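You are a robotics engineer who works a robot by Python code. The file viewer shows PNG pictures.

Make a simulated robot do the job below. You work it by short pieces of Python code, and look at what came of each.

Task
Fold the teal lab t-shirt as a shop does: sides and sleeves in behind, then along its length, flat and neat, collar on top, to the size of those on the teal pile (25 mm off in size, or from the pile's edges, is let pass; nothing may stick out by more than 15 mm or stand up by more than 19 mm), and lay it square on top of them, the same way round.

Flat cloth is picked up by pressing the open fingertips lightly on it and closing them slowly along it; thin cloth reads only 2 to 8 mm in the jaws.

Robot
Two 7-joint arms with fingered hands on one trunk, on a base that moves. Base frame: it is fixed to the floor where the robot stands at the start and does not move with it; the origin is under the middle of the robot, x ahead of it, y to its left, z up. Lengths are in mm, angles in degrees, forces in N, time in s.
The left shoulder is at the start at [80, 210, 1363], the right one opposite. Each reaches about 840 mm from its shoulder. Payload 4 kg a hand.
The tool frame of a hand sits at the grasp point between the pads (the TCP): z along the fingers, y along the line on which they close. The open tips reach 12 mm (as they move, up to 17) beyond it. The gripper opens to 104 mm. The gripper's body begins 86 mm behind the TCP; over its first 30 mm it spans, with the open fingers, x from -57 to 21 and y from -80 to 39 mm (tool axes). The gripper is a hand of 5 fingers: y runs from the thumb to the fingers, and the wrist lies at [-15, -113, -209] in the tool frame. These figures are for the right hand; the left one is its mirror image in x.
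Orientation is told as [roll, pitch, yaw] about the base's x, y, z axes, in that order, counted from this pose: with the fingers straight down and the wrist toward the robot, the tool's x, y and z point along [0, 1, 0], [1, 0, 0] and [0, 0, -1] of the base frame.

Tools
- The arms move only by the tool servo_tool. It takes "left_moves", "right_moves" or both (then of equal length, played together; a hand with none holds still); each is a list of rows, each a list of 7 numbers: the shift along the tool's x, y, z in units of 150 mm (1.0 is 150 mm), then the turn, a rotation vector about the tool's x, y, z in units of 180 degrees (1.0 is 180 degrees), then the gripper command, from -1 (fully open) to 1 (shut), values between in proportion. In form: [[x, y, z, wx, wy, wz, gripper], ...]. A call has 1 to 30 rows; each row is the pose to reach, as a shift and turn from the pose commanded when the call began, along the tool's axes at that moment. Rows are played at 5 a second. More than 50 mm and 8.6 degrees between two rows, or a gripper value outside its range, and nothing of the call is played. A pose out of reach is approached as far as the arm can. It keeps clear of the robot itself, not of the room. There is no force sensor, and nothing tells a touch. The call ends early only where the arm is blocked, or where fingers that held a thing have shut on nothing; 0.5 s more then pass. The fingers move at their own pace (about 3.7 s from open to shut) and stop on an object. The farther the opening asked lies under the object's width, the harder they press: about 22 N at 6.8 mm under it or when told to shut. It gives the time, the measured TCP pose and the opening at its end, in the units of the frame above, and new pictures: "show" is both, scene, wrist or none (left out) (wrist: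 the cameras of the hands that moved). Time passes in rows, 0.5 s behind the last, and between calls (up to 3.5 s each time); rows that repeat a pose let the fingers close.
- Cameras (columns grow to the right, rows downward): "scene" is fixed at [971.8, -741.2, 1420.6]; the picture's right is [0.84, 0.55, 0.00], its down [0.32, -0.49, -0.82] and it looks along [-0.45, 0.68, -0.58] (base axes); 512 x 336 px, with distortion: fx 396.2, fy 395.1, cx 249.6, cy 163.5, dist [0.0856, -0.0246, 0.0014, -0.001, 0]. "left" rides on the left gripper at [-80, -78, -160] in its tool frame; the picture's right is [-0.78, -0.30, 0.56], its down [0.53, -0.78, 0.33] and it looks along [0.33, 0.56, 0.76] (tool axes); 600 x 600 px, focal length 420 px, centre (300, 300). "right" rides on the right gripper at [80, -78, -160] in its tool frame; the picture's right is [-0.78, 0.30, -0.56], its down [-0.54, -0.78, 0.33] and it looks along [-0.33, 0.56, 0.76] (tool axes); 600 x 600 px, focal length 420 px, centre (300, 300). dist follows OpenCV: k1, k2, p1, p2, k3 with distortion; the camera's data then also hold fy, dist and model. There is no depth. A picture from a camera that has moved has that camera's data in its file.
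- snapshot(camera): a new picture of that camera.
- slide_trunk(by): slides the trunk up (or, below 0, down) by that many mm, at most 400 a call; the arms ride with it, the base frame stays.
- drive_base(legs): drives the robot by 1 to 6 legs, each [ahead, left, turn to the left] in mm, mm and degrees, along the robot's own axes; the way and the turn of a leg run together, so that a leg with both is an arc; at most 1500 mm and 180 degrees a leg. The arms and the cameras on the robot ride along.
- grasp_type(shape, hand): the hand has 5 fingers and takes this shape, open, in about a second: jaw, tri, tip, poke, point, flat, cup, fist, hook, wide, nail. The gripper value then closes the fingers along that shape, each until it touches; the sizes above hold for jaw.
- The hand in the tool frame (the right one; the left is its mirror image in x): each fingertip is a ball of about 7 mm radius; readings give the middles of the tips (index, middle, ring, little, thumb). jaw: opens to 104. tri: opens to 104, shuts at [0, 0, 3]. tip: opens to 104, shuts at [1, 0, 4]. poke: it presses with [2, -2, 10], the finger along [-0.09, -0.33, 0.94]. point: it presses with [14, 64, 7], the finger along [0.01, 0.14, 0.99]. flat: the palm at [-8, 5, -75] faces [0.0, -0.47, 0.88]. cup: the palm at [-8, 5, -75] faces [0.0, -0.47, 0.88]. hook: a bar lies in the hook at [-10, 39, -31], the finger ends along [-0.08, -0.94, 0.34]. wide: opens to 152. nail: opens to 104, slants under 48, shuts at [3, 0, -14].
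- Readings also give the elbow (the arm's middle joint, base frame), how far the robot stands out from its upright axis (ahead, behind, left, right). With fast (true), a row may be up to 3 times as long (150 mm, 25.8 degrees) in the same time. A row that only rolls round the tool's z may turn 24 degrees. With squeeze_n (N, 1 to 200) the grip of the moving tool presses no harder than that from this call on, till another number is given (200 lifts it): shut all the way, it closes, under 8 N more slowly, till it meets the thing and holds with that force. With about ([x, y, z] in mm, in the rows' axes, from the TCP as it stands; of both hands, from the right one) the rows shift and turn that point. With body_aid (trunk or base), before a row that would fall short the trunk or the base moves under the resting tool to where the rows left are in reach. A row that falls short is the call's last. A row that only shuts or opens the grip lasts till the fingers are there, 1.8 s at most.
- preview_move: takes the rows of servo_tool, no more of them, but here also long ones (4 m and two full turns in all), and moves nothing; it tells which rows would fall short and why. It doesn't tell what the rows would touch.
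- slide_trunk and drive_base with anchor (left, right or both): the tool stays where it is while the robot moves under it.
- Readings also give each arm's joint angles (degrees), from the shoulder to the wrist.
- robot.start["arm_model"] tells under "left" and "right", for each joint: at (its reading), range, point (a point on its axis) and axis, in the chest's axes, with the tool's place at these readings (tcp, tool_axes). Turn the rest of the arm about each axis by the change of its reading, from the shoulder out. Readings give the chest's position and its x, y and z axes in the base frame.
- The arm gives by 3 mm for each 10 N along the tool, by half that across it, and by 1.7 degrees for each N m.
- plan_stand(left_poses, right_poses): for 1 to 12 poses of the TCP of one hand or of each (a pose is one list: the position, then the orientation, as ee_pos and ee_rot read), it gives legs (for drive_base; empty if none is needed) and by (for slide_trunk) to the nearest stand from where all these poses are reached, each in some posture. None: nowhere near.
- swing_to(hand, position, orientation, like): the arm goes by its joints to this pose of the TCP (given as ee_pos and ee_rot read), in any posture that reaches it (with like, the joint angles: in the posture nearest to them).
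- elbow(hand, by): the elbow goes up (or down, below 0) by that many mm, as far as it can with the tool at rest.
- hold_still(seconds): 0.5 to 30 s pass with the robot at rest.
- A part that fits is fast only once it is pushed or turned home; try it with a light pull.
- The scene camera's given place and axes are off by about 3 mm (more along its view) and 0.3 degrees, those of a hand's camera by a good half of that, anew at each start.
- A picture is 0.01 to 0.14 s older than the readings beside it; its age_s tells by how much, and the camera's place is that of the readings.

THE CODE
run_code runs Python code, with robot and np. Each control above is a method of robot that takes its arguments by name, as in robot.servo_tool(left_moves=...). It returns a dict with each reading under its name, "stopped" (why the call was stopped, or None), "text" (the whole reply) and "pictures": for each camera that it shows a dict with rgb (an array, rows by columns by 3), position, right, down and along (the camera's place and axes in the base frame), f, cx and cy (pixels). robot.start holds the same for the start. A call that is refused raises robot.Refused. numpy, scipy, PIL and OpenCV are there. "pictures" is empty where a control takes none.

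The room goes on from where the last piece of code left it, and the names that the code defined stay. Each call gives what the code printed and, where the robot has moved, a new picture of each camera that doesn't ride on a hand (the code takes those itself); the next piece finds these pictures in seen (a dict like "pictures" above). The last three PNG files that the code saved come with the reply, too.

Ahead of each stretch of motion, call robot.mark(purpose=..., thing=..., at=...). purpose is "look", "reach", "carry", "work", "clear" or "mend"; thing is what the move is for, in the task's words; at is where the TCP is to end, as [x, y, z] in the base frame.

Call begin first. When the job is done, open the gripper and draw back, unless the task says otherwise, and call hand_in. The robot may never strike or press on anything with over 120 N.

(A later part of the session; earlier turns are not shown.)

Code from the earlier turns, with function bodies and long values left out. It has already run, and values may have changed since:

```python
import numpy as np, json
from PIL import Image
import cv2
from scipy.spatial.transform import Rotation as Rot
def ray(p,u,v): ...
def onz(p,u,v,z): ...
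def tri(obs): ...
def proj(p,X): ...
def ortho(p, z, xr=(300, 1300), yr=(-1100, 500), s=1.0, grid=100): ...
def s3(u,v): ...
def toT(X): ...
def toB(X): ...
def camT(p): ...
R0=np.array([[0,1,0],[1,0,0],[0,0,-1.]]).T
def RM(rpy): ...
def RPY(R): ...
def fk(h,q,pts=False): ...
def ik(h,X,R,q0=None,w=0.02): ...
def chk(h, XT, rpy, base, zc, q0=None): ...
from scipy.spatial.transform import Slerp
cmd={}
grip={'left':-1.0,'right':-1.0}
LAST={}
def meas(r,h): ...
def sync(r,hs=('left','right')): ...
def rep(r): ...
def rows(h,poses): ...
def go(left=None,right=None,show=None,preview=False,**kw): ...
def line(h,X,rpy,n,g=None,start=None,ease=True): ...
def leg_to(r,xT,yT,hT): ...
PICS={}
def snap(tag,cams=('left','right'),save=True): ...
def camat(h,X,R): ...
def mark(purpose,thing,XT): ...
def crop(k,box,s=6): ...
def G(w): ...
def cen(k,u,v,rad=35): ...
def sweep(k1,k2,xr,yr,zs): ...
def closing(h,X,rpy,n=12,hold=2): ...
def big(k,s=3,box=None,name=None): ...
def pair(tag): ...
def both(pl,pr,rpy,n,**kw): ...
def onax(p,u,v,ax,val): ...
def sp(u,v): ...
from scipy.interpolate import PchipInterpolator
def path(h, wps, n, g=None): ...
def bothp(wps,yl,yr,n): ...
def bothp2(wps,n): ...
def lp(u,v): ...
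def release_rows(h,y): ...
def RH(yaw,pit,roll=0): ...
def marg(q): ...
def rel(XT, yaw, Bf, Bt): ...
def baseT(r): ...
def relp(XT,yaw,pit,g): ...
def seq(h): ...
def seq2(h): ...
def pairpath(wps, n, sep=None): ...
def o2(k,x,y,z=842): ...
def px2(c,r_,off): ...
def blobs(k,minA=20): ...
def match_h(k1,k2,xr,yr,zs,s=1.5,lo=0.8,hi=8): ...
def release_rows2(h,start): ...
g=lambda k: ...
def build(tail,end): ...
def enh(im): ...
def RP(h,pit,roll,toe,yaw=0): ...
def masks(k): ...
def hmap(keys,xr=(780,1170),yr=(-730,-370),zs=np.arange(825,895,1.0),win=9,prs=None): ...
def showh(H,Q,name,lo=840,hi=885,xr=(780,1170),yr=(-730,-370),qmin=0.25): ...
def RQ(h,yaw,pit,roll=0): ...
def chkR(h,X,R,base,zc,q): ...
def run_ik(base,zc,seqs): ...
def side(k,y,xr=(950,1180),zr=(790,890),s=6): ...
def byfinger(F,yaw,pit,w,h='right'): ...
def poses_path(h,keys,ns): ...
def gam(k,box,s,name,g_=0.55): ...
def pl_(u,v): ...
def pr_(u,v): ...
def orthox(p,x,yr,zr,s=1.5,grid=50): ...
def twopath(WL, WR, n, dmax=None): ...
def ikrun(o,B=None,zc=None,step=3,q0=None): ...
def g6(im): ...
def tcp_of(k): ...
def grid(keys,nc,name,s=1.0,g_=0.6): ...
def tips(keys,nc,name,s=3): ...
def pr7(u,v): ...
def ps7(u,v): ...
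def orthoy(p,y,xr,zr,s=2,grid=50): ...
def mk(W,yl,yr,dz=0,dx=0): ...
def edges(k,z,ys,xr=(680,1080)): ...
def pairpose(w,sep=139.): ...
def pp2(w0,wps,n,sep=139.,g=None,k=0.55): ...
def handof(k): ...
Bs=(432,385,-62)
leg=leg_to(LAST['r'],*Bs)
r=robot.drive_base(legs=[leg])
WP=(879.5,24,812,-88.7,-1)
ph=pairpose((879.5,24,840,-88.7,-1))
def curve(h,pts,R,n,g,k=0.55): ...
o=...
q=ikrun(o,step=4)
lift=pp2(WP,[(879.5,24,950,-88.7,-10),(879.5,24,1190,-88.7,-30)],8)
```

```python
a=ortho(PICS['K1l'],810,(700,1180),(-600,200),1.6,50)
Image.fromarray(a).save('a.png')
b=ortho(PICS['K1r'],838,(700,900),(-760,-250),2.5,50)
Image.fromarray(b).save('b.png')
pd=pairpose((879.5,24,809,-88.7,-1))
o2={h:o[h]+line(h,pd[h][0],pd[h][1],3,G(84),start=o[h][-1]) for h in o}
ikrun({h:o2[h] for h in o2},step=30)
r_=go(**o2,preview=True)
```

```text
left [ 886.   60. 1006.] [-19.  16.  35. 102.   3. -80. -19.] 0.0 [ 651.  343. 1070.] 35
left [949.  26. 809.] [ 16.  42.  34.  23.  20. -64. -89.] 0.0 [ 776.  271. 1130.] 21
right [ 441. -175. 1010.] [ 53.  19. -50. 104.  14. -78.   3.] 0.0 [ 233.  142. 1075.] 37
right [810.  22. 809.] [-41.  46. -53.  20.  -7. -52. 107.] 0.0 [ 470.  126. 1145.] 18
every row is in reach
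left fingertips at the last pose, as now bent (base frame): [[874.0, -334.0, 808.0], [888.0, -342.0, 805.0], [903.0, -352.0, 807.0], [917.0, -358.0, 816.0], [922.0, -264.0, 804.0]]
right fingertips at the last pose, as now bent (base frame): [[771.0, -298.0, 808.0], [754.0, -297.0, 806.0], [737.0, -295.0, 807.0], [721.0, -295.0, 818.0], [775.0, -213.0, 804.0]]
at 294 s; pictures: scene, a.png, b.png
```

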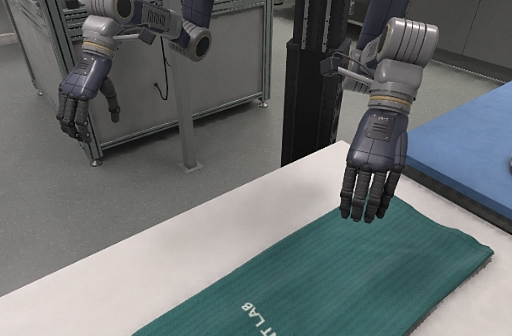

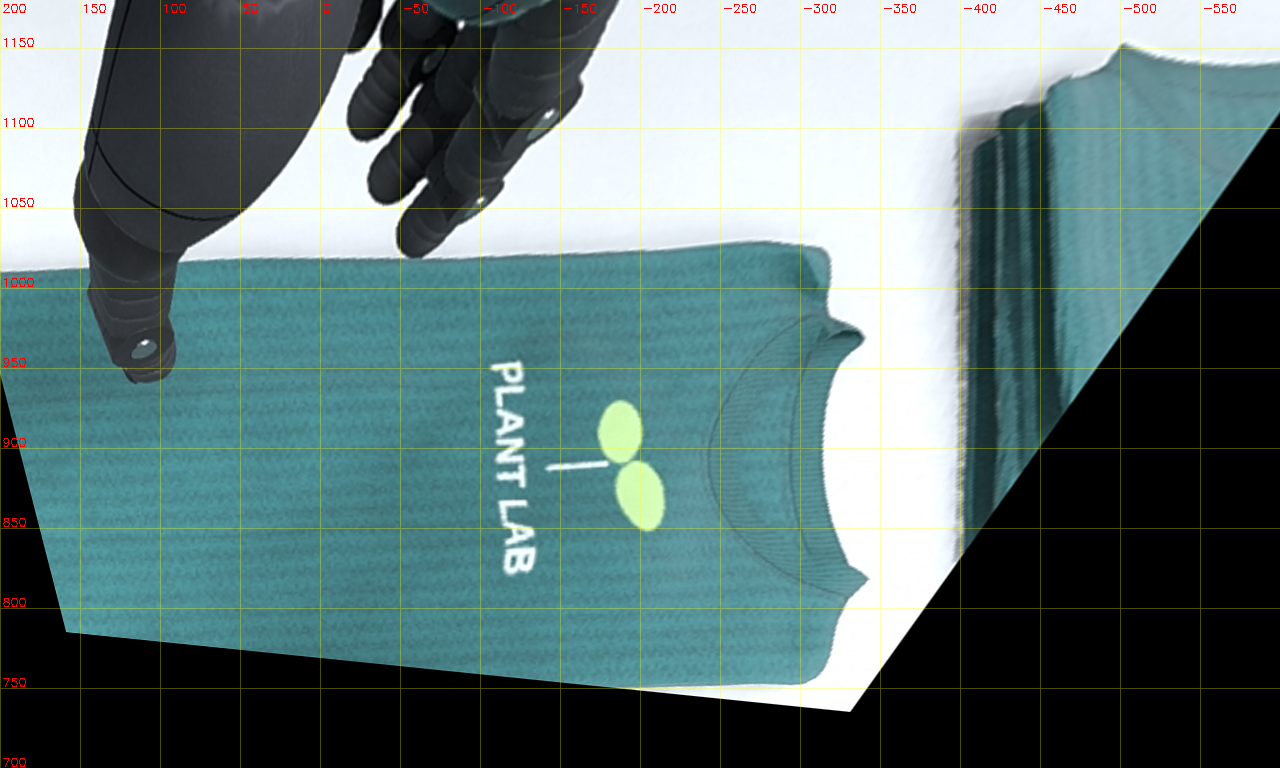

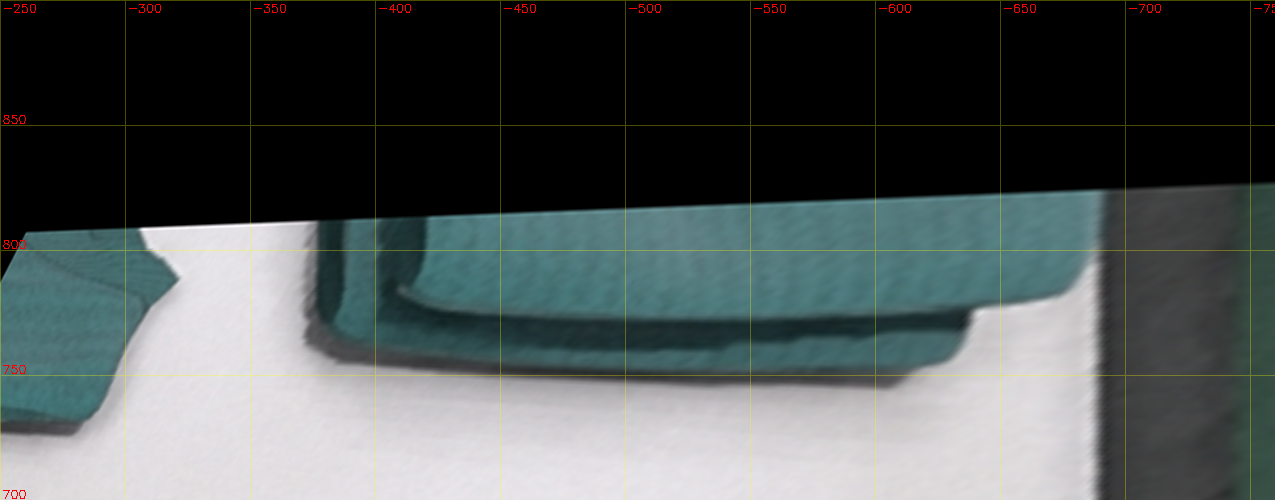

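```python
pd=pairpose((880.5,24,811.5,-88.7,-1))
ph=pairpose((880.5,24,836,-88.7,-1))
o={'left':curve('left',[(935,35,915),ph['left'][0]],ph['left'][1],16,G(84),k=0.4),
   'right':curve('right',[(640,-60,985),(785,12,900),ph['right'][0]],ph['right'][1],16,G(84),k=0.4)}
for h in o:
    for z in (824,816.5,812.5,811.5):
        o[h].append((np.r_[pd[h][0][:2],z],pd[h][1],G(84)))
mark('reach','teal lab t-shirt',pd['right'][0])
r=go(**o)
snap('K2',('left','right','scene'),save=False)
Image.fromarray(np.hstack([PICS['K2l']['rgb'],PICS['K2r']['rgb']])).save('a.png')
```

```text
t 297.8 stopped None base [427.2 380. ] -61.400000000000006 chest z 1363.1
  left [952.3  25.5 816.1] [  -8.4   -2.6 -100.6] w 84.4 dcmd [ 2.3 -0.1  4.6] q [15.5, 40.8, 33.2, 27.4, 21.5, -65.7, -87.5] elb [ 772.7  271.7 1125. ]
  right [813.   23.5 815.9] [  8.8  -2.8 -76.6] w 82.6 dcmd [2.  1.1 4.4] q [-39.8, 44.6, -51.7, 24.6, -8.9, -53.8, 105.6] elb [ 465.9  120.5 1141. ]
at 298 s; pictures: scene, a.png
```

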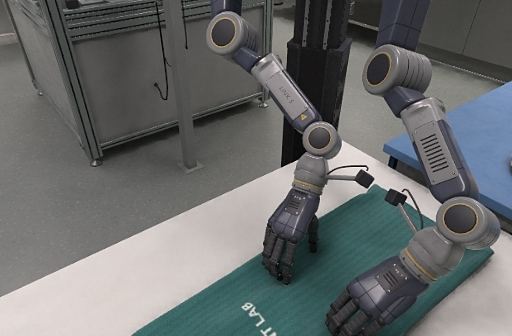

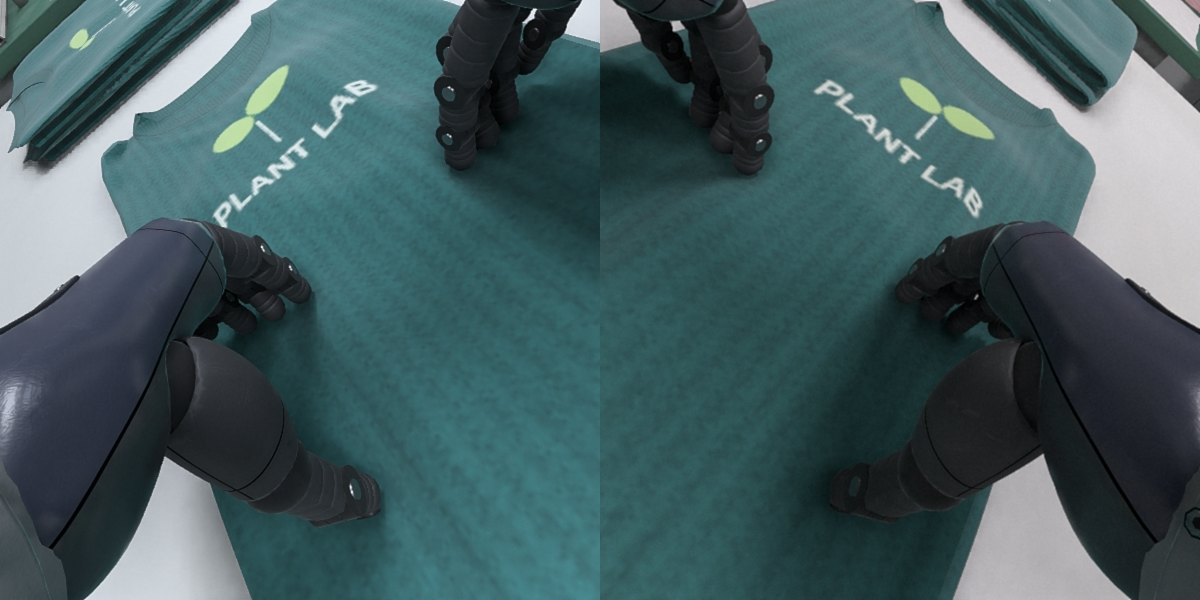

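```python
pd=pairpose((880.5,24,812,-88.7,-1))
o={h:closing(h,pd[h][0],pd[h][1],n=17,hold=3) for h in pd}
mark('work','teal lab t-shirt',pd['right'][0])
r=go(**o)
snap('K3',('left','right','scene'),save=False)
Image.fromarray(np.hstack([g6(PICS['K3l']['rgb']),g6(PICS['K3r']['rgb'])])).save('a.png')
Image.fromarray(cv2.resize(PICS['K3s']['rgb'][150:,130:],None,fx=3.5,fy=3.5,interpolation=cv2.INTER_CUBIC)).save('b.png')
print(r['left_fingertips'],r['right_fingertips'])
```

```text
t 305.8 stopped None base [427.2 380. ] -61.400000000000006 chest z 1362.7
  left [952.1  24.9 814.8] [  -8.3   -3.4 -100.7] w 14.8 dcmd [ 2.1 -0.6  2.8] q [15.5, 40.5, 33.5, 27.5, 22.1, -65.8, -88.4] elb [ 771.4  272.3 1124. ]
  right [814.1  23.3 816.2] [  8.8  -3.3 -76.6] w 9.9 dcmd [3.1 0.8 4.2] q [-39.9, 44.6, -51.9, 24.7, -9.4, -54.1, 106.2] elb [ 465.5  121.5 1140. ]
[[-6.0, 14.5, 3.5], [10.3, 14.3, 1.6], [28.3, 11.8, -0.8], [43.5, 12.8, -11.9], [-1.9, -5.6, 0.4]] [[5.7, 14.0, 3.5], [-11.1, 11.6, 2.6], [-26.9, 10.7, 0.3], [-43.4, 9.2, -12.3], [2.2, -7.5, 1.2]]
at 306 s; pictures: scene, a.png, b.png
```

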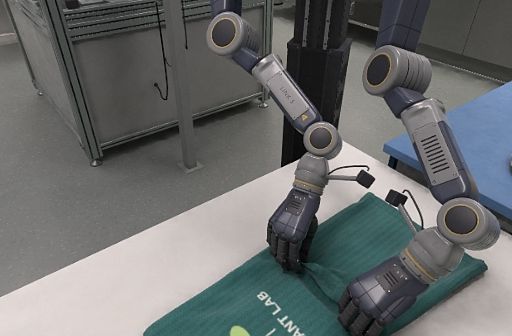

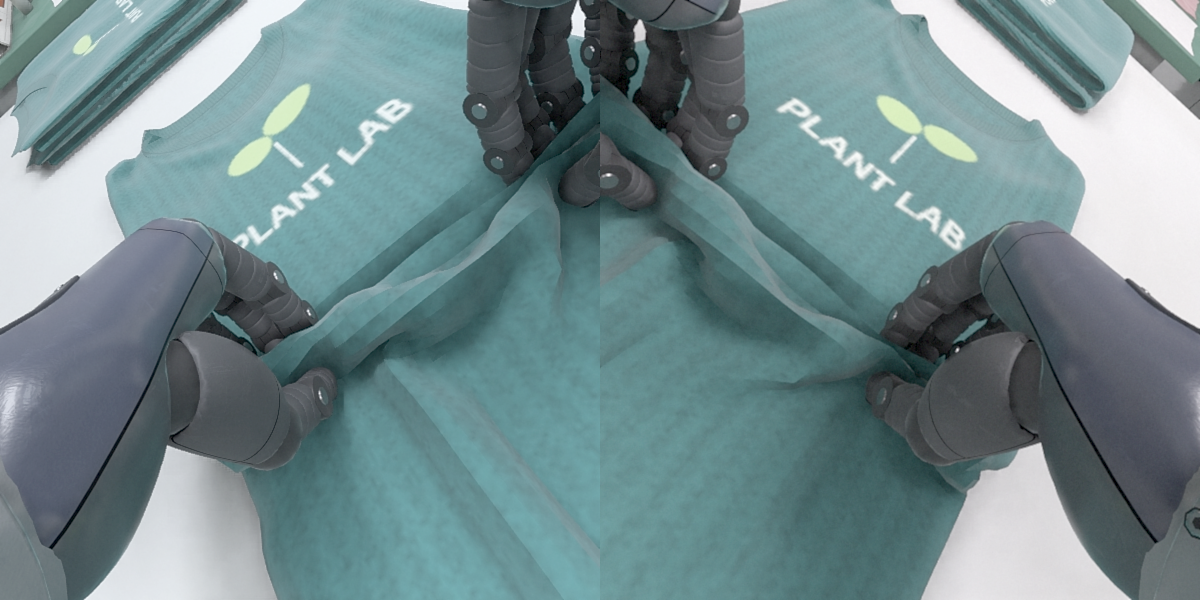

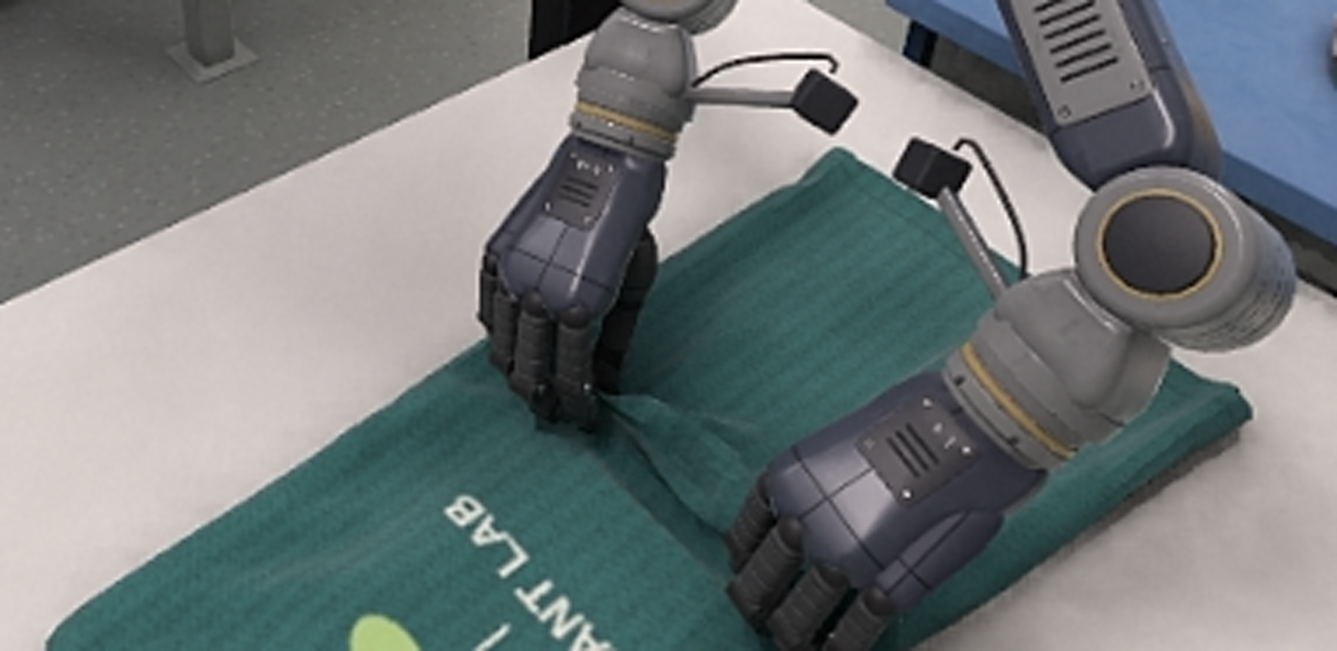

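```python
ims=[ortho(PICS[k],810,(700,1060),(-380,400),1.3,50) for k in ['K2s','K3s']]
Image.fromarray(np.vstack(ims)).save('a.png')
ims=[ortho(PICS[k],810,(700,1060),(-380,150),1.3,50) for k in ['K2l','K3l']]
ims2=[ortho(PICS[k],810,(700,1060),(-380,150),1.3,50) for k in ['K2r','K3r']]
Image.fromarray(np.hstack([np.vstack(ims),np.vstack(ims2)])).save('b.png')
```

```text
at 306 s; pictures: a.png, b.png
```

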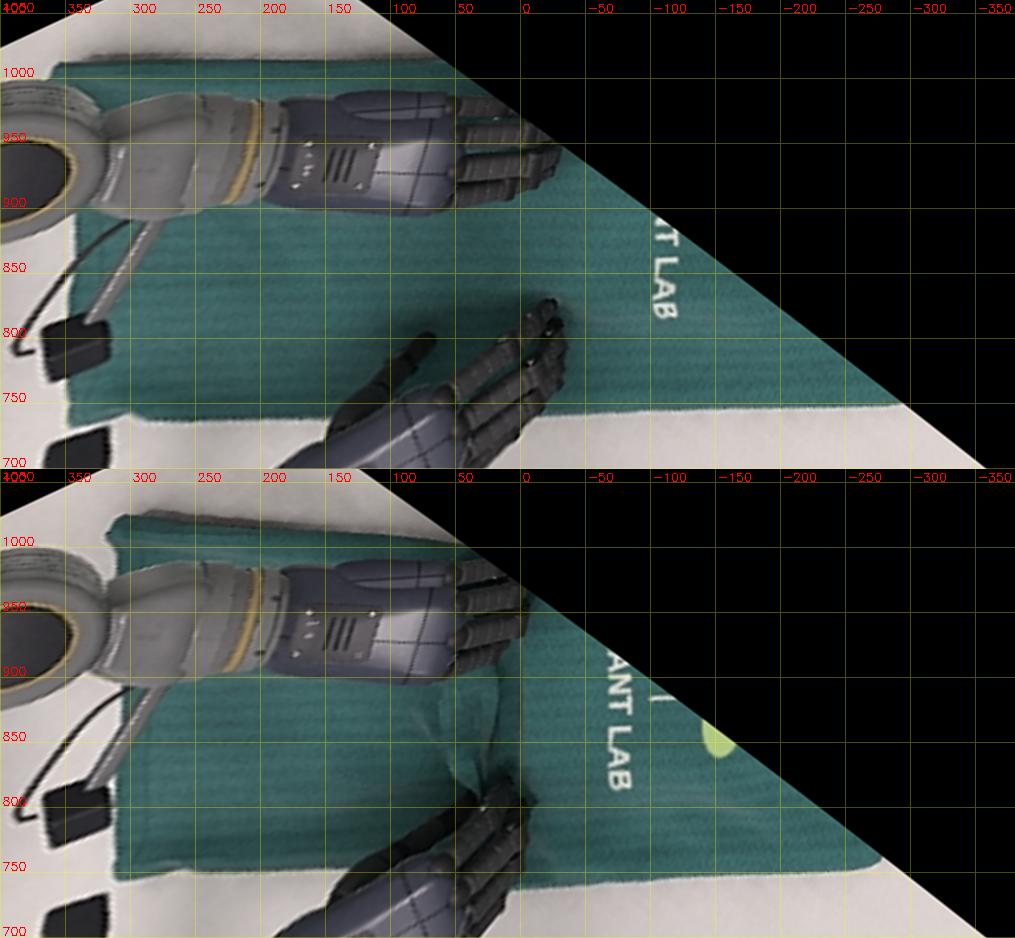

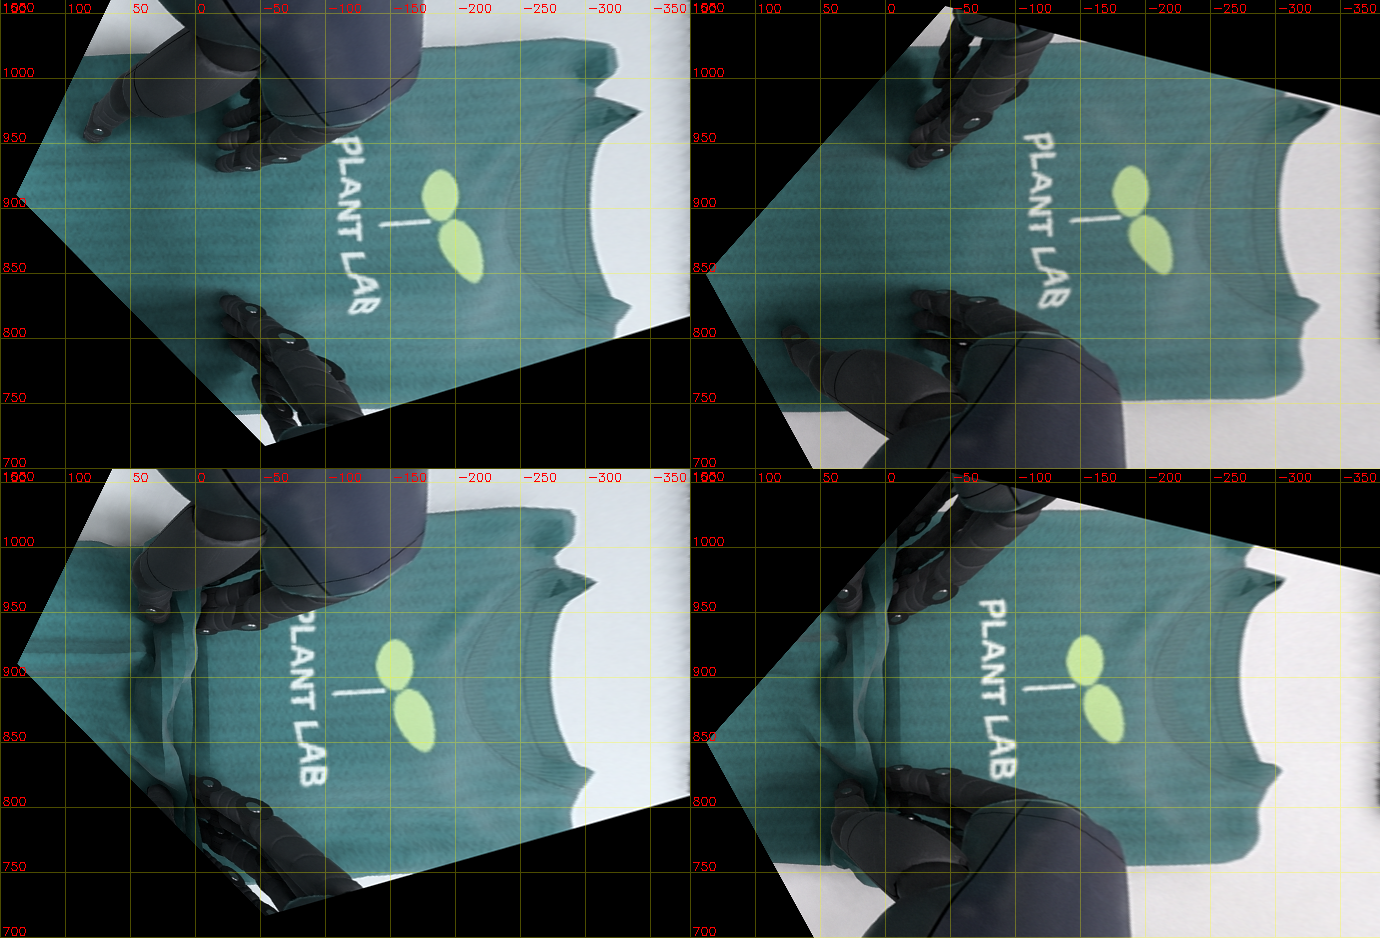

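```python
W0=(880.5,24,812,-88.7,-1);W1=(880.5,24,940,-88.7,-9)
o=pp2(W0,[W1],7,g=1,k=0.6)
mark('work','teal lab t-shirt',pairpose((880.5,24,1190,-88.7,-30))['right'][0])
r=go(**o)
snap('K4',('left','right','scene'),save=False)
Image.fromarray(np.hstack([g6(PICS['K4l']['rgb']),g6(PICS['K4r']['rgb'])])).save('a.png')
Image.fromarray(cv2.resize(g6(PICS['K4s']['rgb'])[100:,130:],None,fx=3.5,fy=3.5,interpolation=cv2.INTER_CUBIC)).save('b.png')
```

```text
t 308.4 stopped None base [427.2 380. ] -61.400000000000006 chest z 1362.7
  left [950.3  25.8 939.7] [  -7.1  -10.8 -100.8] w 8.5 dcmd [ 0.3  0.2 -0.3] q [7.3, 34.8, 37.2, 60.3, 28.0, -86.4, -78.6] elb [ 736.2  275.4 1107. ]
  right [811.5  23.3 940. ] [  6.8 -10.8 -76.5] w 9.0 dcmd [ 0.4  0.9 -0. ] q [-29.7, 43.2, -55.8, 55.1, -13.9, -78.9, 97.1] elb [ 443.2   92.1 1137. ]
at 309 s; pictures: scene, a.png, b.png
```

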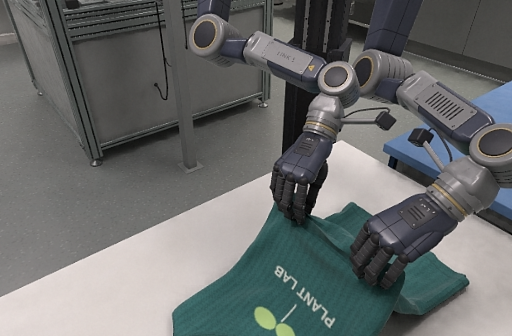

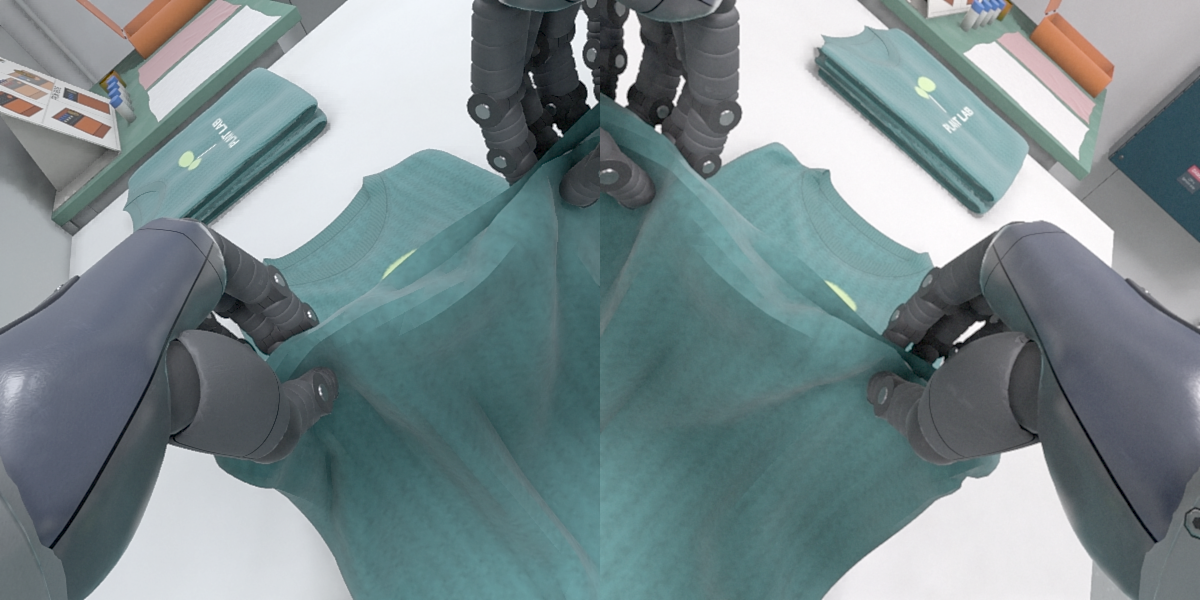

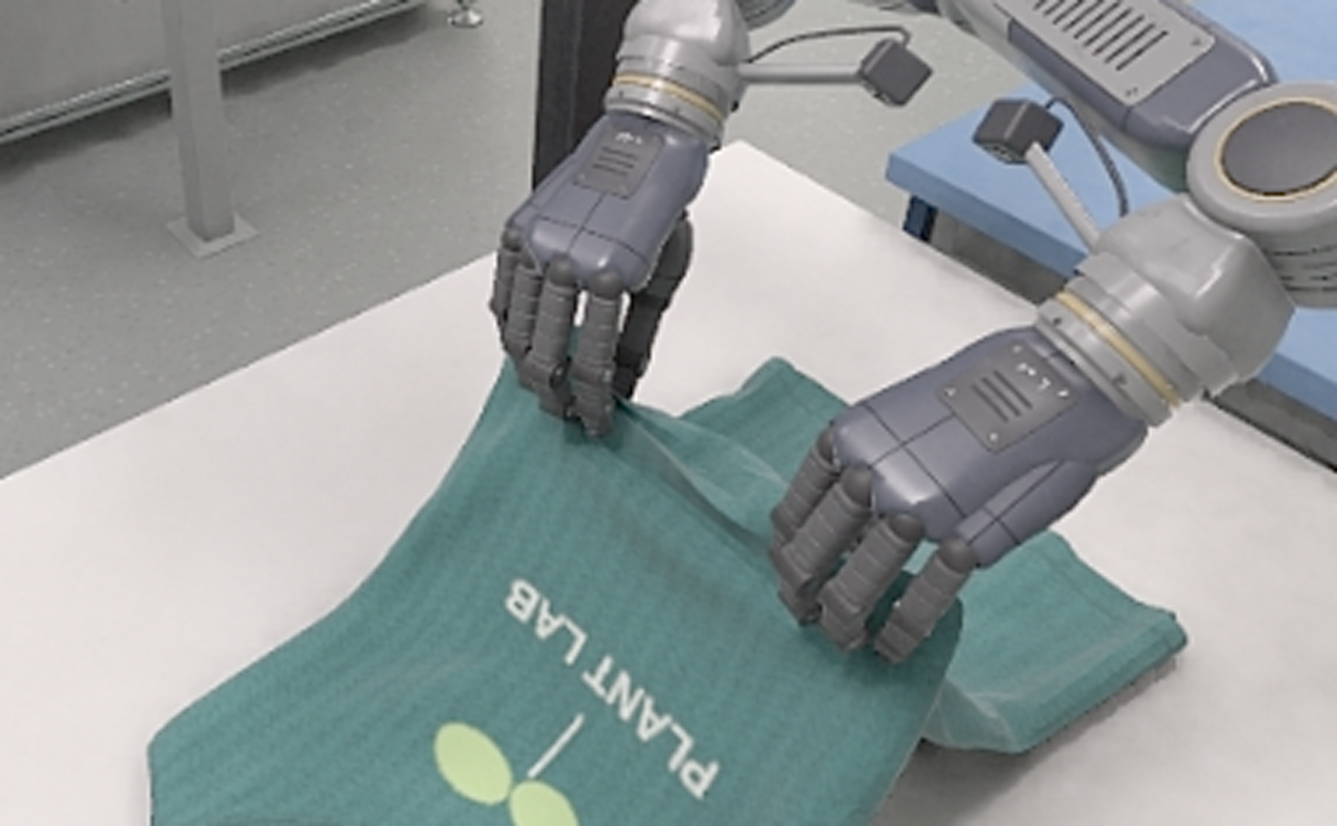

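```python
ks=['K4r','K4l','K1l','I4r','J7r','J3r']
ims=[ortho(PICS[k],836,(740,1180),(-730,-360),1.35,50) for k in ks]
ims=[g6(i) for i in ims]
Image.fromarray(np.vstack([np.hstack(ims[:3]),np.hstack(ims[3:])])).save('a.png')
for k in ks: print(k,np.round(PICS[k]['position']))
```

```text
K4r [ 845.  143. 1091.]
K4l [ 911.  143. 1090.]
K1l [ 774.   93. 1169.]
I4r [ 637. -219. 1361.]
J7r [ 638. -209. 1240.]
J3r [ 576. -210. 1208.]
at 309 s; pictures: a.png
```

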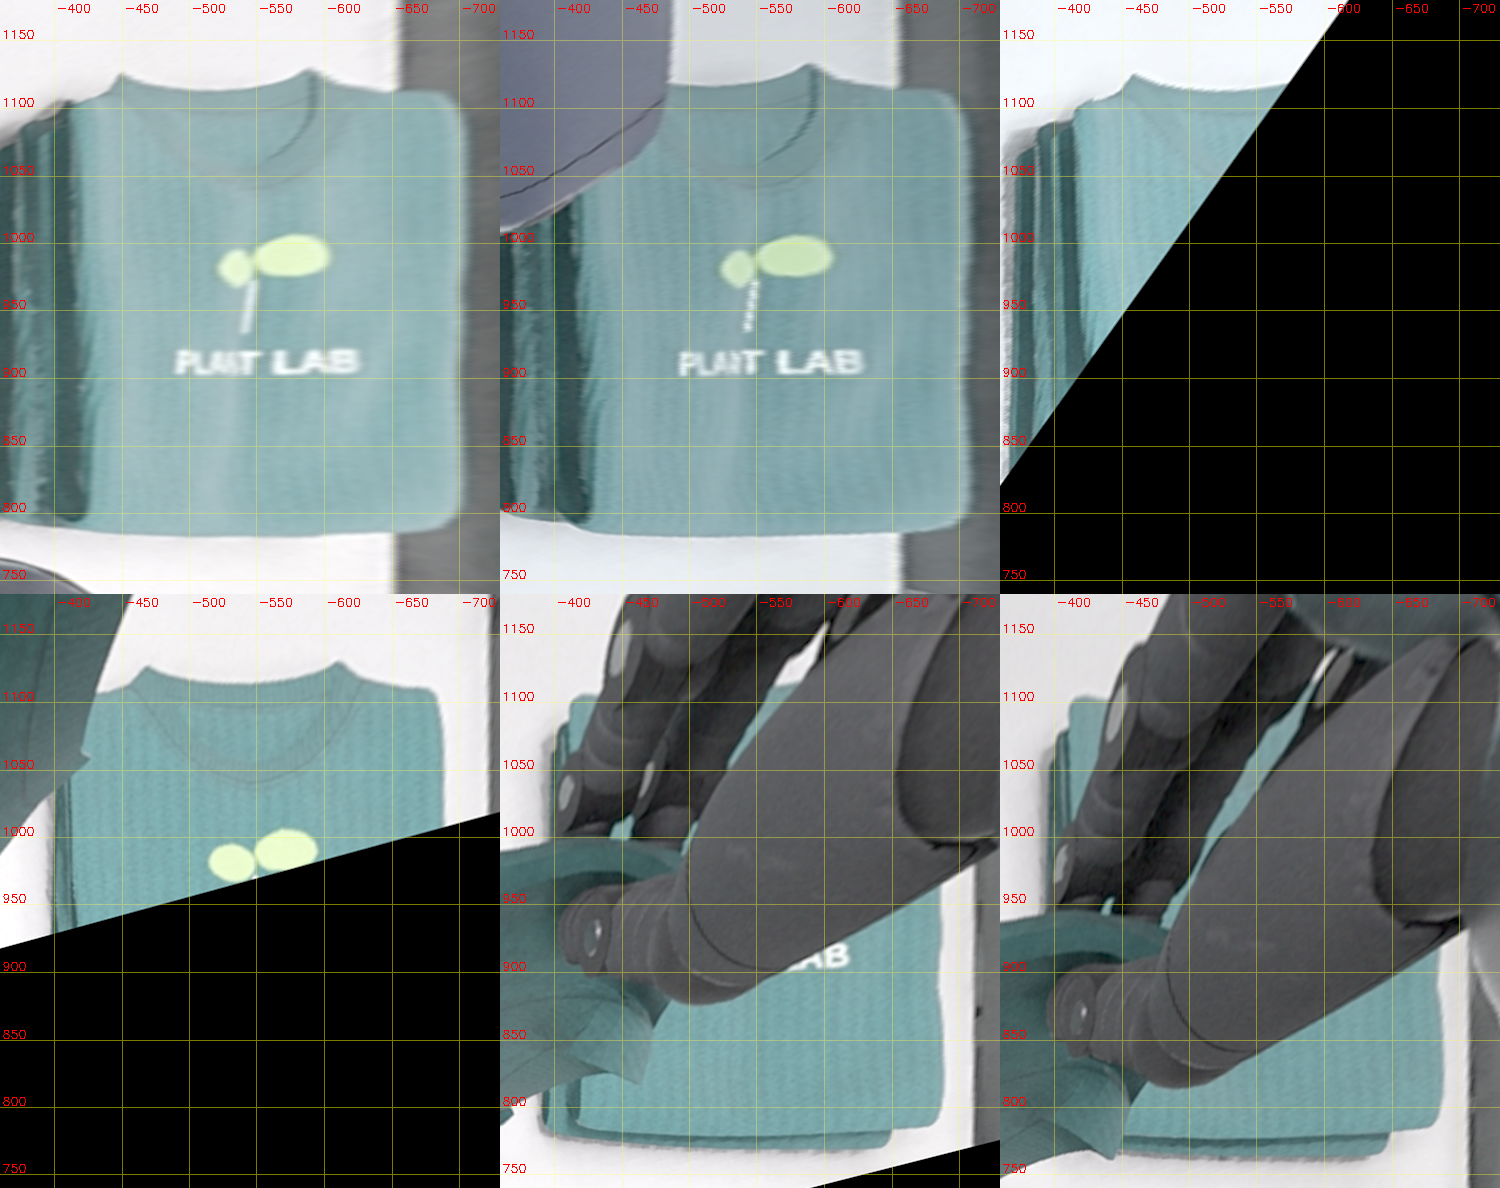

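```python
W2=(880.5,24,1200,-88.7,-28)
lift=pp2(W1,[W2],11,g=1,k=0.6)
q=ikrun(lift,step=5);go(**lift,preview=True)
B2=(350,-500,0)
Bnow=baseT(LAST['r'])
X,yw=rel(W2[:3],W2[3],Bnow,B2);print(X,yw)
Wa=(*X,yw,-28)
YC=-550
sw=pp2(Wa,[(1060,-480,1200,-8,-25),(1150,YC+6,1190,-1,-23),(1167,YC,1156,0,-23)],20,g=1)
q=ikrun(sw,B2,1363,step=5,q0=q)
lay=pp2((1167,YC,1156,0,-23),[(1158,YC,1115,0,-20),(1112,YC,1104,0,-18),(1060,YC,1063,0,-15),(1000,YC,1007,0,-14),(920,YC,937,0,-20),(862,YC,892,0,-27),(825,YC,866,0,-30),(806,YC,860,0,-30)],26,g=1)
q=ikrun(lay,B2,1363,step=5,q0=q)
wd=pp2((806,YC,860,0,-30),[(790,YC,872,0,-30),(740,YC,885,0,-25),(720,YC,960,0,-10)],6,g=1)
q=ikrun(wd,B2,1363,step=2,q0=q)
```

```text
left [950.  26. 953.] [  8.  36.  37.  60.  28. -87. -78.] 0.0 [ 737.  274. 1111.] 28
left [ 950.   26. 1085.] [   7.   40.   39.   77.   34. -101.  -70.] 0.0 [ 745.  256. 1125.] 14
left [ 950.   26. 1200.] [   7.   50.   40.   84.   38. -109.  -61.] 0.0 [ 768.  228. 1158.] 6
right [811.  22. 953.] [-30.  44. -56.  55. -14. -80.  96.] 0.0 [ 445.   92. 1141.] 35
right [ 811.   22. 1085.] [-29.  52. -57.  69. -17. -97.  87.] 0.0 [ 467.   76. 1170.] 18
right [ 811.   22. 1200.] [ -31.   62.  -57.   74.  -18. -107.   78.] 0.0 [ 498.   65. 1215.] 8
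every row is in reach
left fingertips at the last pose, as now bent (base frame): [[889.0, -309.0, 1203.0], [903.0, -317.0, 1202.0], [921.0, -323.0, 1205.0], [937.0, -326.0, 1213.0], [902.0, -296.0, 1197.0]]
right fingertips at the last pose, as now bent (base frame): [[774.0, -270.0, 1204.0], [758.0, -267.0, 1203.0], [743.0, -262.0, 1203.0], [727.0, -255.0, 1213.0], [772.0, -251.0, 1196.0]]
[ 879.6 -272.4 1200. ] -27.299999999999997
left [ 917. -220. 1200.] [   6.   49.   40.   85.   37. -108.  -60.] 0.0 [ 645. -280. 1156.] 7
left [ 966. -295. 1200.] [ -7.  47.  37.  87.  29. -92. -51.] 0.0 [ 635. -327. 1148.] 23
left [1045. -386. 1200.] [-18.  53.  32.  75.  13. -71. -37.] 0.0 [ 642. -370. 1168.] 44
left [1134. -464. 1195.] [-21.  67.  27.  44.  -5. -49. -19.] 0.0 [ 677. -392. 1231.] 42
left [1167. -480. 1156.] [-18.  73.  26.  24. -10. -34. -13.] 0.0 [ 693. -382. 1257.] 22
right [ 855. -344. 1200.] [ -28.   62.  -57.   76.  -18. -106.   77.] 0.0 [ 663. -601. 1211.] 9
right [ 920. -426. 1200.] [ -8.  56. -57.  88. -13. -92.  65.] 0.0 [ 672. -691. 1189.] 23
right [1019. -523. 1200.] [ 11.  57. -52.  82.   5. -67.  46.] 0.0 [ 666. -770. 1192.] 48
right [1128. -603. 1195.] [ 14.  68. -47.  52.  34. -45.  16.] 0.0 [ 690. -789. 1241.] 50
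right [1167. -619. 1156.] [  9.  72. -44.  32.  48. -34.  -3.] 0.0 [ 702. -767. 1255.] 30
left [1166. -480. 1144.] [-17.  73.  26.  22. -11. -33. -13.] 0.0 [ 693. -380. 1257.] 20
left [1116. -480. 1105.] [-23.  60.  28.  42.  -9. -43. -13.] 0.0 [ 657. -395. 1200.] 40
left [1030. -480. 1035.] [-31.  42.  30.  63.  -5. -49. -11.] 0.0 [ 585. -395. 1130.] 61
left [ 941. -480.  955.] [-42.  20.  31.  76.  -2. -37.  -4.] 0.0 [ 484. -353. 1075.] 65
left [ 864. -480.  894.] [-55.  -0.  29.  79. -33. -17.  39.] 0.0 [ 410. -279. 1063.] 52
left [ 806. -480.  860.] [-57. -10.  19.  78. -81. -20.  94.] 0.0 [ 385. -235. 1070.] 50
right [1166. -620. 1144.] [  9.  71. -44.  31.  48. -34.  -4.] 0.0 [ 702. -764. 1253.] 29
right [1116. -620. 1105.] [ 15.  62. -46.  47.  40. -40.   6.] 0.0 [ 672. -790. 1209.] 45
right [1030. -620. 1035.] [ 25.  45. -51.  68.  30. -45.  12.] 0.0 [ 606. -808. 1143.] 66
right [ 941. -620.  955.] [ 39.  21. -56.  81.  18. -36.   5.] 0.0 [ 493. -782. 1079.] 66
right [ 864. -620.  894.] [ 48.  -8. -45.  83.  45. -21. -54.] 0.0 [ 380. -677. 1068.] 58
right [ 806. -620.  860.] [  43.  -20.  -30.   82.   81.  -24. -100.] 0.0 [ 336. -636. 1086.] 46
left [ 789. -480.  872.] [-58. -13.  16.  82. -77. -24.  91.] 0.0 [ 378. -220. 1075.] 49
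left [ 737. -480.  889.] [-60. -20.  11.  94. -58. -33.  78.] 0.0 [ 365. -186. 1087.] 46
left [ 721. -480.  939.] [-66. -20.  18. 109. -28. -47.  51.] 0.0 [ 373. -182. 1087.] 38
left [ 720. -480.  960.] [-66. -17.  21. 113. -19. -54.  43.] 0.0 [ 378. -194. 1082.] 34
right [ 789. -620.  872.] [ 42. -24. -27.  87.  77. -26. -98.] 0.0 [ 321. -623. 1095.] 42
right [ 737. -620.  889.] [ 43. -34. -22.  99.  60. -33. -85.] 0.0 [ 290. -589. 1124.] 32
right [ 721. -620.  939.] [ 55. -39. -31. 114.  29. -49. -60.] 0.0 [ 304. -550. 1140.] 27
right [ 720. -620.  960.] [ 59. -38. -37. 119.  20. -56. -52.] 0.0 [ 315. -545. 1137.] 28
at 309 s; pictures: scene
```

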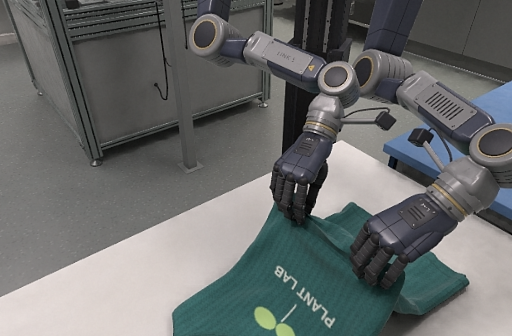

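```python
mark('work','teal lab t-shirt',pairpose(W2)['right'][0])
r=go(**lift)
snap('K5',('left','right','scene'),save=False)
Image.fromarray(np.hstack([g6(PICS['K5l']['rgb']),g6(PICS['K5r']['rgb'])])).save('a.png')
Image.fromarray(cv2.resize(g6(PICS['K5s']['rgb'])[:,130:],None,fx=3,fy=3,interpolation=cv2.INTER_CUBIC)).save('b.png')
```

```text
t 311.8 stopped None base [427.2 380. ] -61.400000000000006 chest z 1363.6
  left [ 950.6   26.7 1199.3] [  -2.6  -29.3 -102.2] w 8.5 dcmd [ 0.6  1.2 -0.7] q [7.8, 48.3, 39.3, 86.5, 40.0, -109.8, -60.0] elb [ 769.4  231.1 1153. ]
  right [ 811.9   23.8 1200.1] [  2.3 -29.3 -74.8] w 8.0 dcmd [0.9 1.4 0.1] q [-30.7, 62.4, -58.0, 75.2, -18.0, -108.7, 78.5] elb [ 499.1   61.4 1215. ]
at 312 s; pictures: scene, a.png, b.png
```

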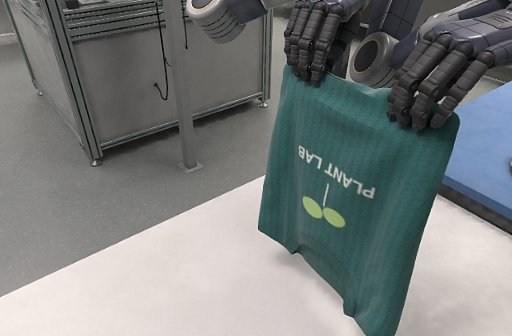

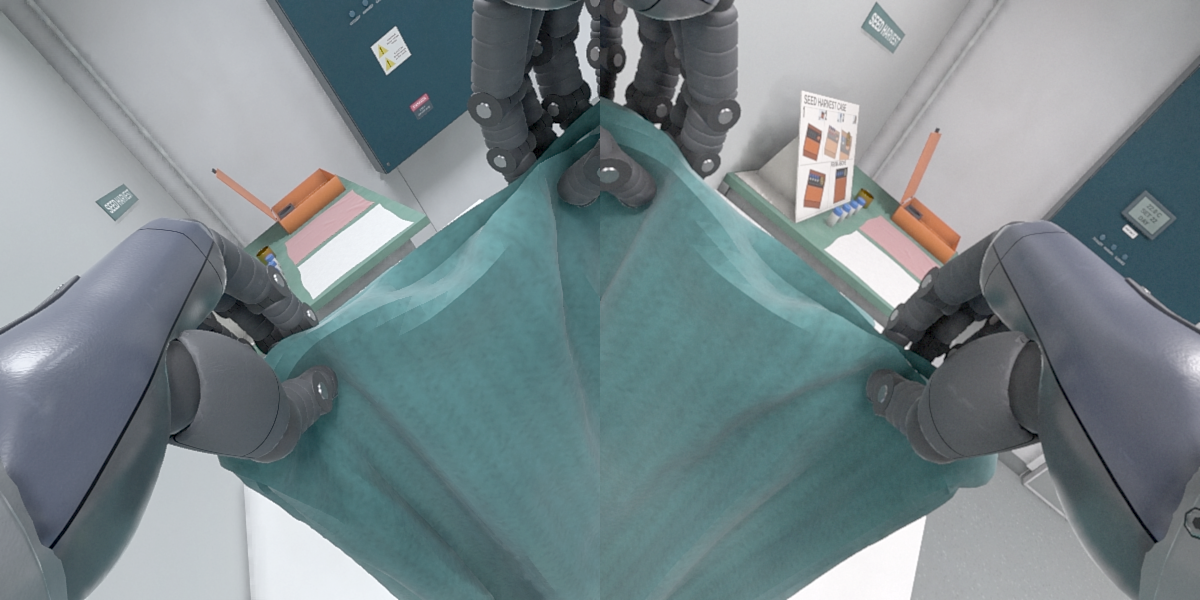

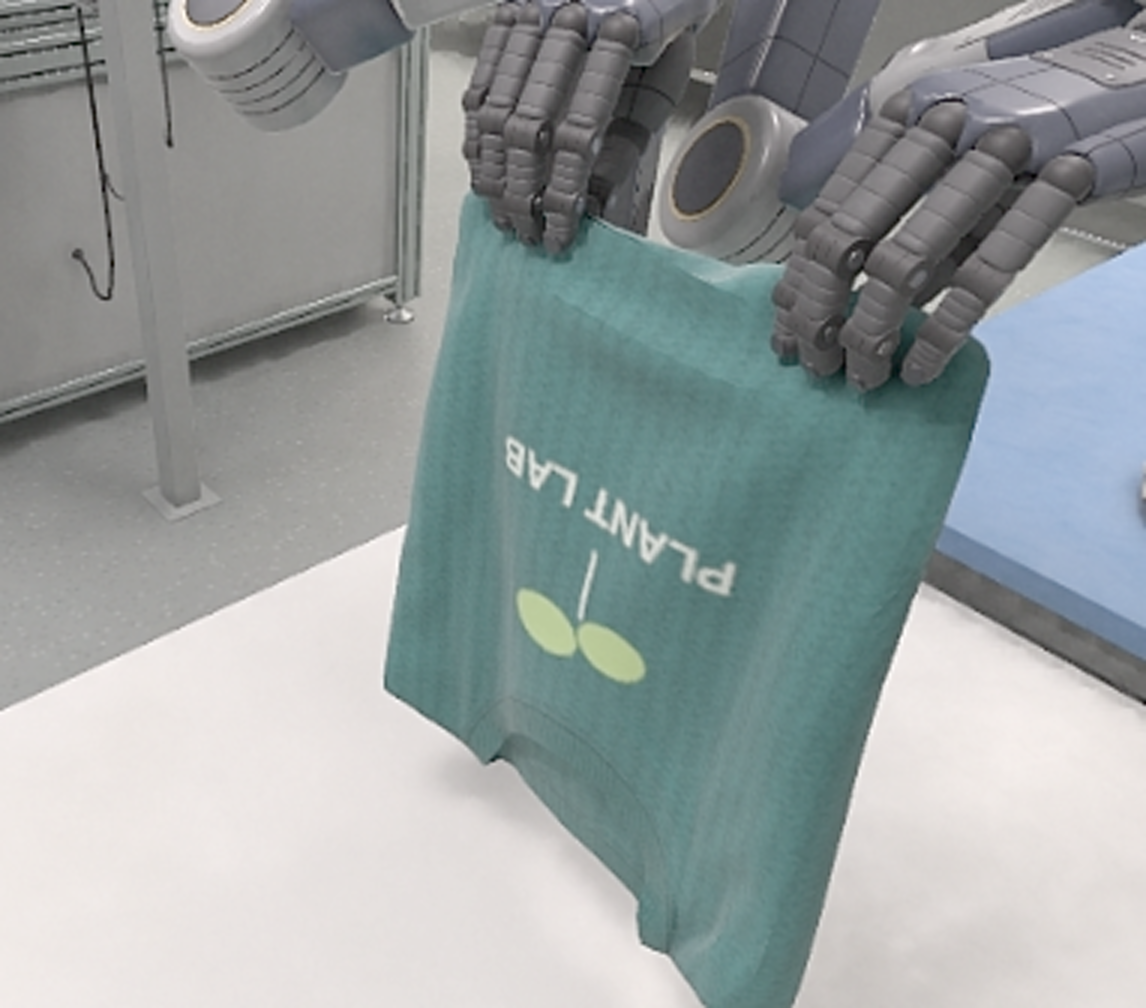

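```python
ims=[g6(orthoy(PICS['K5s'],y,(680,1100),(820,1260),1.6)) for y in (20,5)]
Image.fromarray(np.hstack(ims)).save('a.png')
```

```text
at 312 s; pictures: a.png
```

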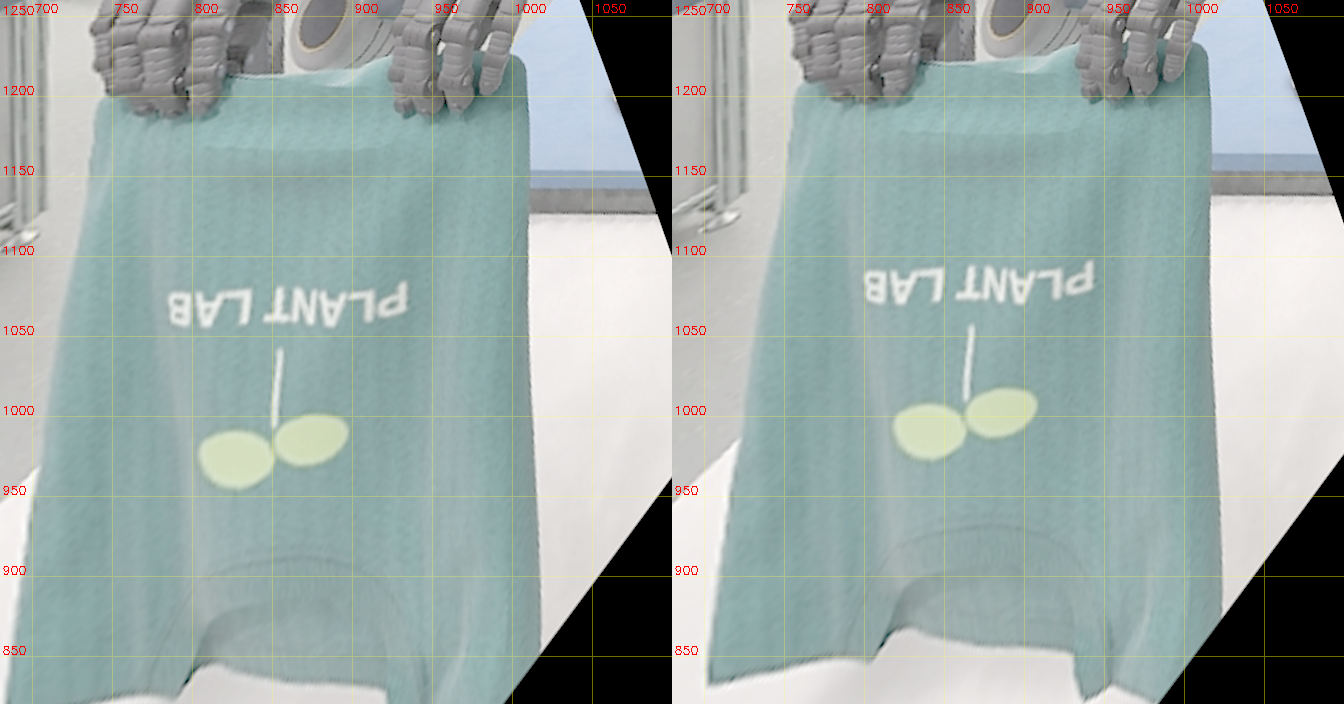

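```python
ims=[orthoy(PICS[k],30,(680,1100),(820,1260),1.6) for k in ('K5l','K5r')]
Image.fromarray(np.hstack(ims)).save('a.png')
p=PICS['K5s']
pts={'nearsh':(130+385/3,688/3),'tipN':(130+487/3,765/3),'tipF':(130+643/3,945/3),'neckmid':(130+565/3,825/3),'farsh':(130+800/3,1005/3),'stem':(130+580/3,635/3),'B':(130+505/3,455/3),'P':(130+735/3,580/3),'topN':(130+465/3,200/3),'topF':(130+988/3,350/3)}
for n,(u,v) in pts.items():
    print(n,[onax(p,(u,v),1,y).round() if False else None for y in ()], [ (lambda d:(p['position']+d*(y-p['position'][1])/d[1]).round())(np.array(ray(p,u,v)) if np.ndim(ray(p,u,v))==1 else ray(p,u,v)[1]) for y in (20,0,-20,-40)])
```

```text
nearsh [] [array([686.,  20., 809.]), array([711.,   0., 841.]), array([736., -20., 873.]), array([761., -40., 905.])]
tipN [] [array([793.,  20., 825.]), array([813.,   0., 856.]), array([832., -20., 887.]), array([852., -40., 918.])]
tipF [] [array([930.,  20., 797.]), array([943.,   0., 830.]), array([955., -20., 862.]), array([967., -40., 895.])]
neckmid [] [array([862.,  20., 835.]), array([878.,   0., 866.]), array([894., -20., 896.]), array([910., -40., 927.])]
farsh [] [array([1022.,   20.,  859.]), array([1029.,    0.,  888.]), array([1037.,  -20.,  917.]), array([1044.,  -40.,  947.])]
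stem [] [array([854.,  20., 983.]), array([ 870.,    0., 1006.]), array([ 886.,  -20., 1028.]), array([ 903.,  -40., 1051.])]
B [] [array([ 786.,   20., 1064.]), array([ 806.,    0., 1083.]), array([ 826.,  -20., 1101.]), array([ 846.,  -40., 1120.])]
P [] [array([ 936.,   20., 1076.]), array([ 948.,    0., 1094.]), array([ 960.,  -20., 1112.]), array([ 972.,  -40., 1130.])]
topN [] [array([ 743.,   20., 1194.]), array([ 765.,    0., 1206.]), array([ 787.,  -20., 1218.]), array([ 809.,  -40., 1229.])]
topF [] [array([1006.,   20., 1224.]), array([1014.,    0., 1234.]), array([1023.,  -20., 1244.]), array([1031.,  -40., 1254.])]
at 312 s; pictures: a.png
```

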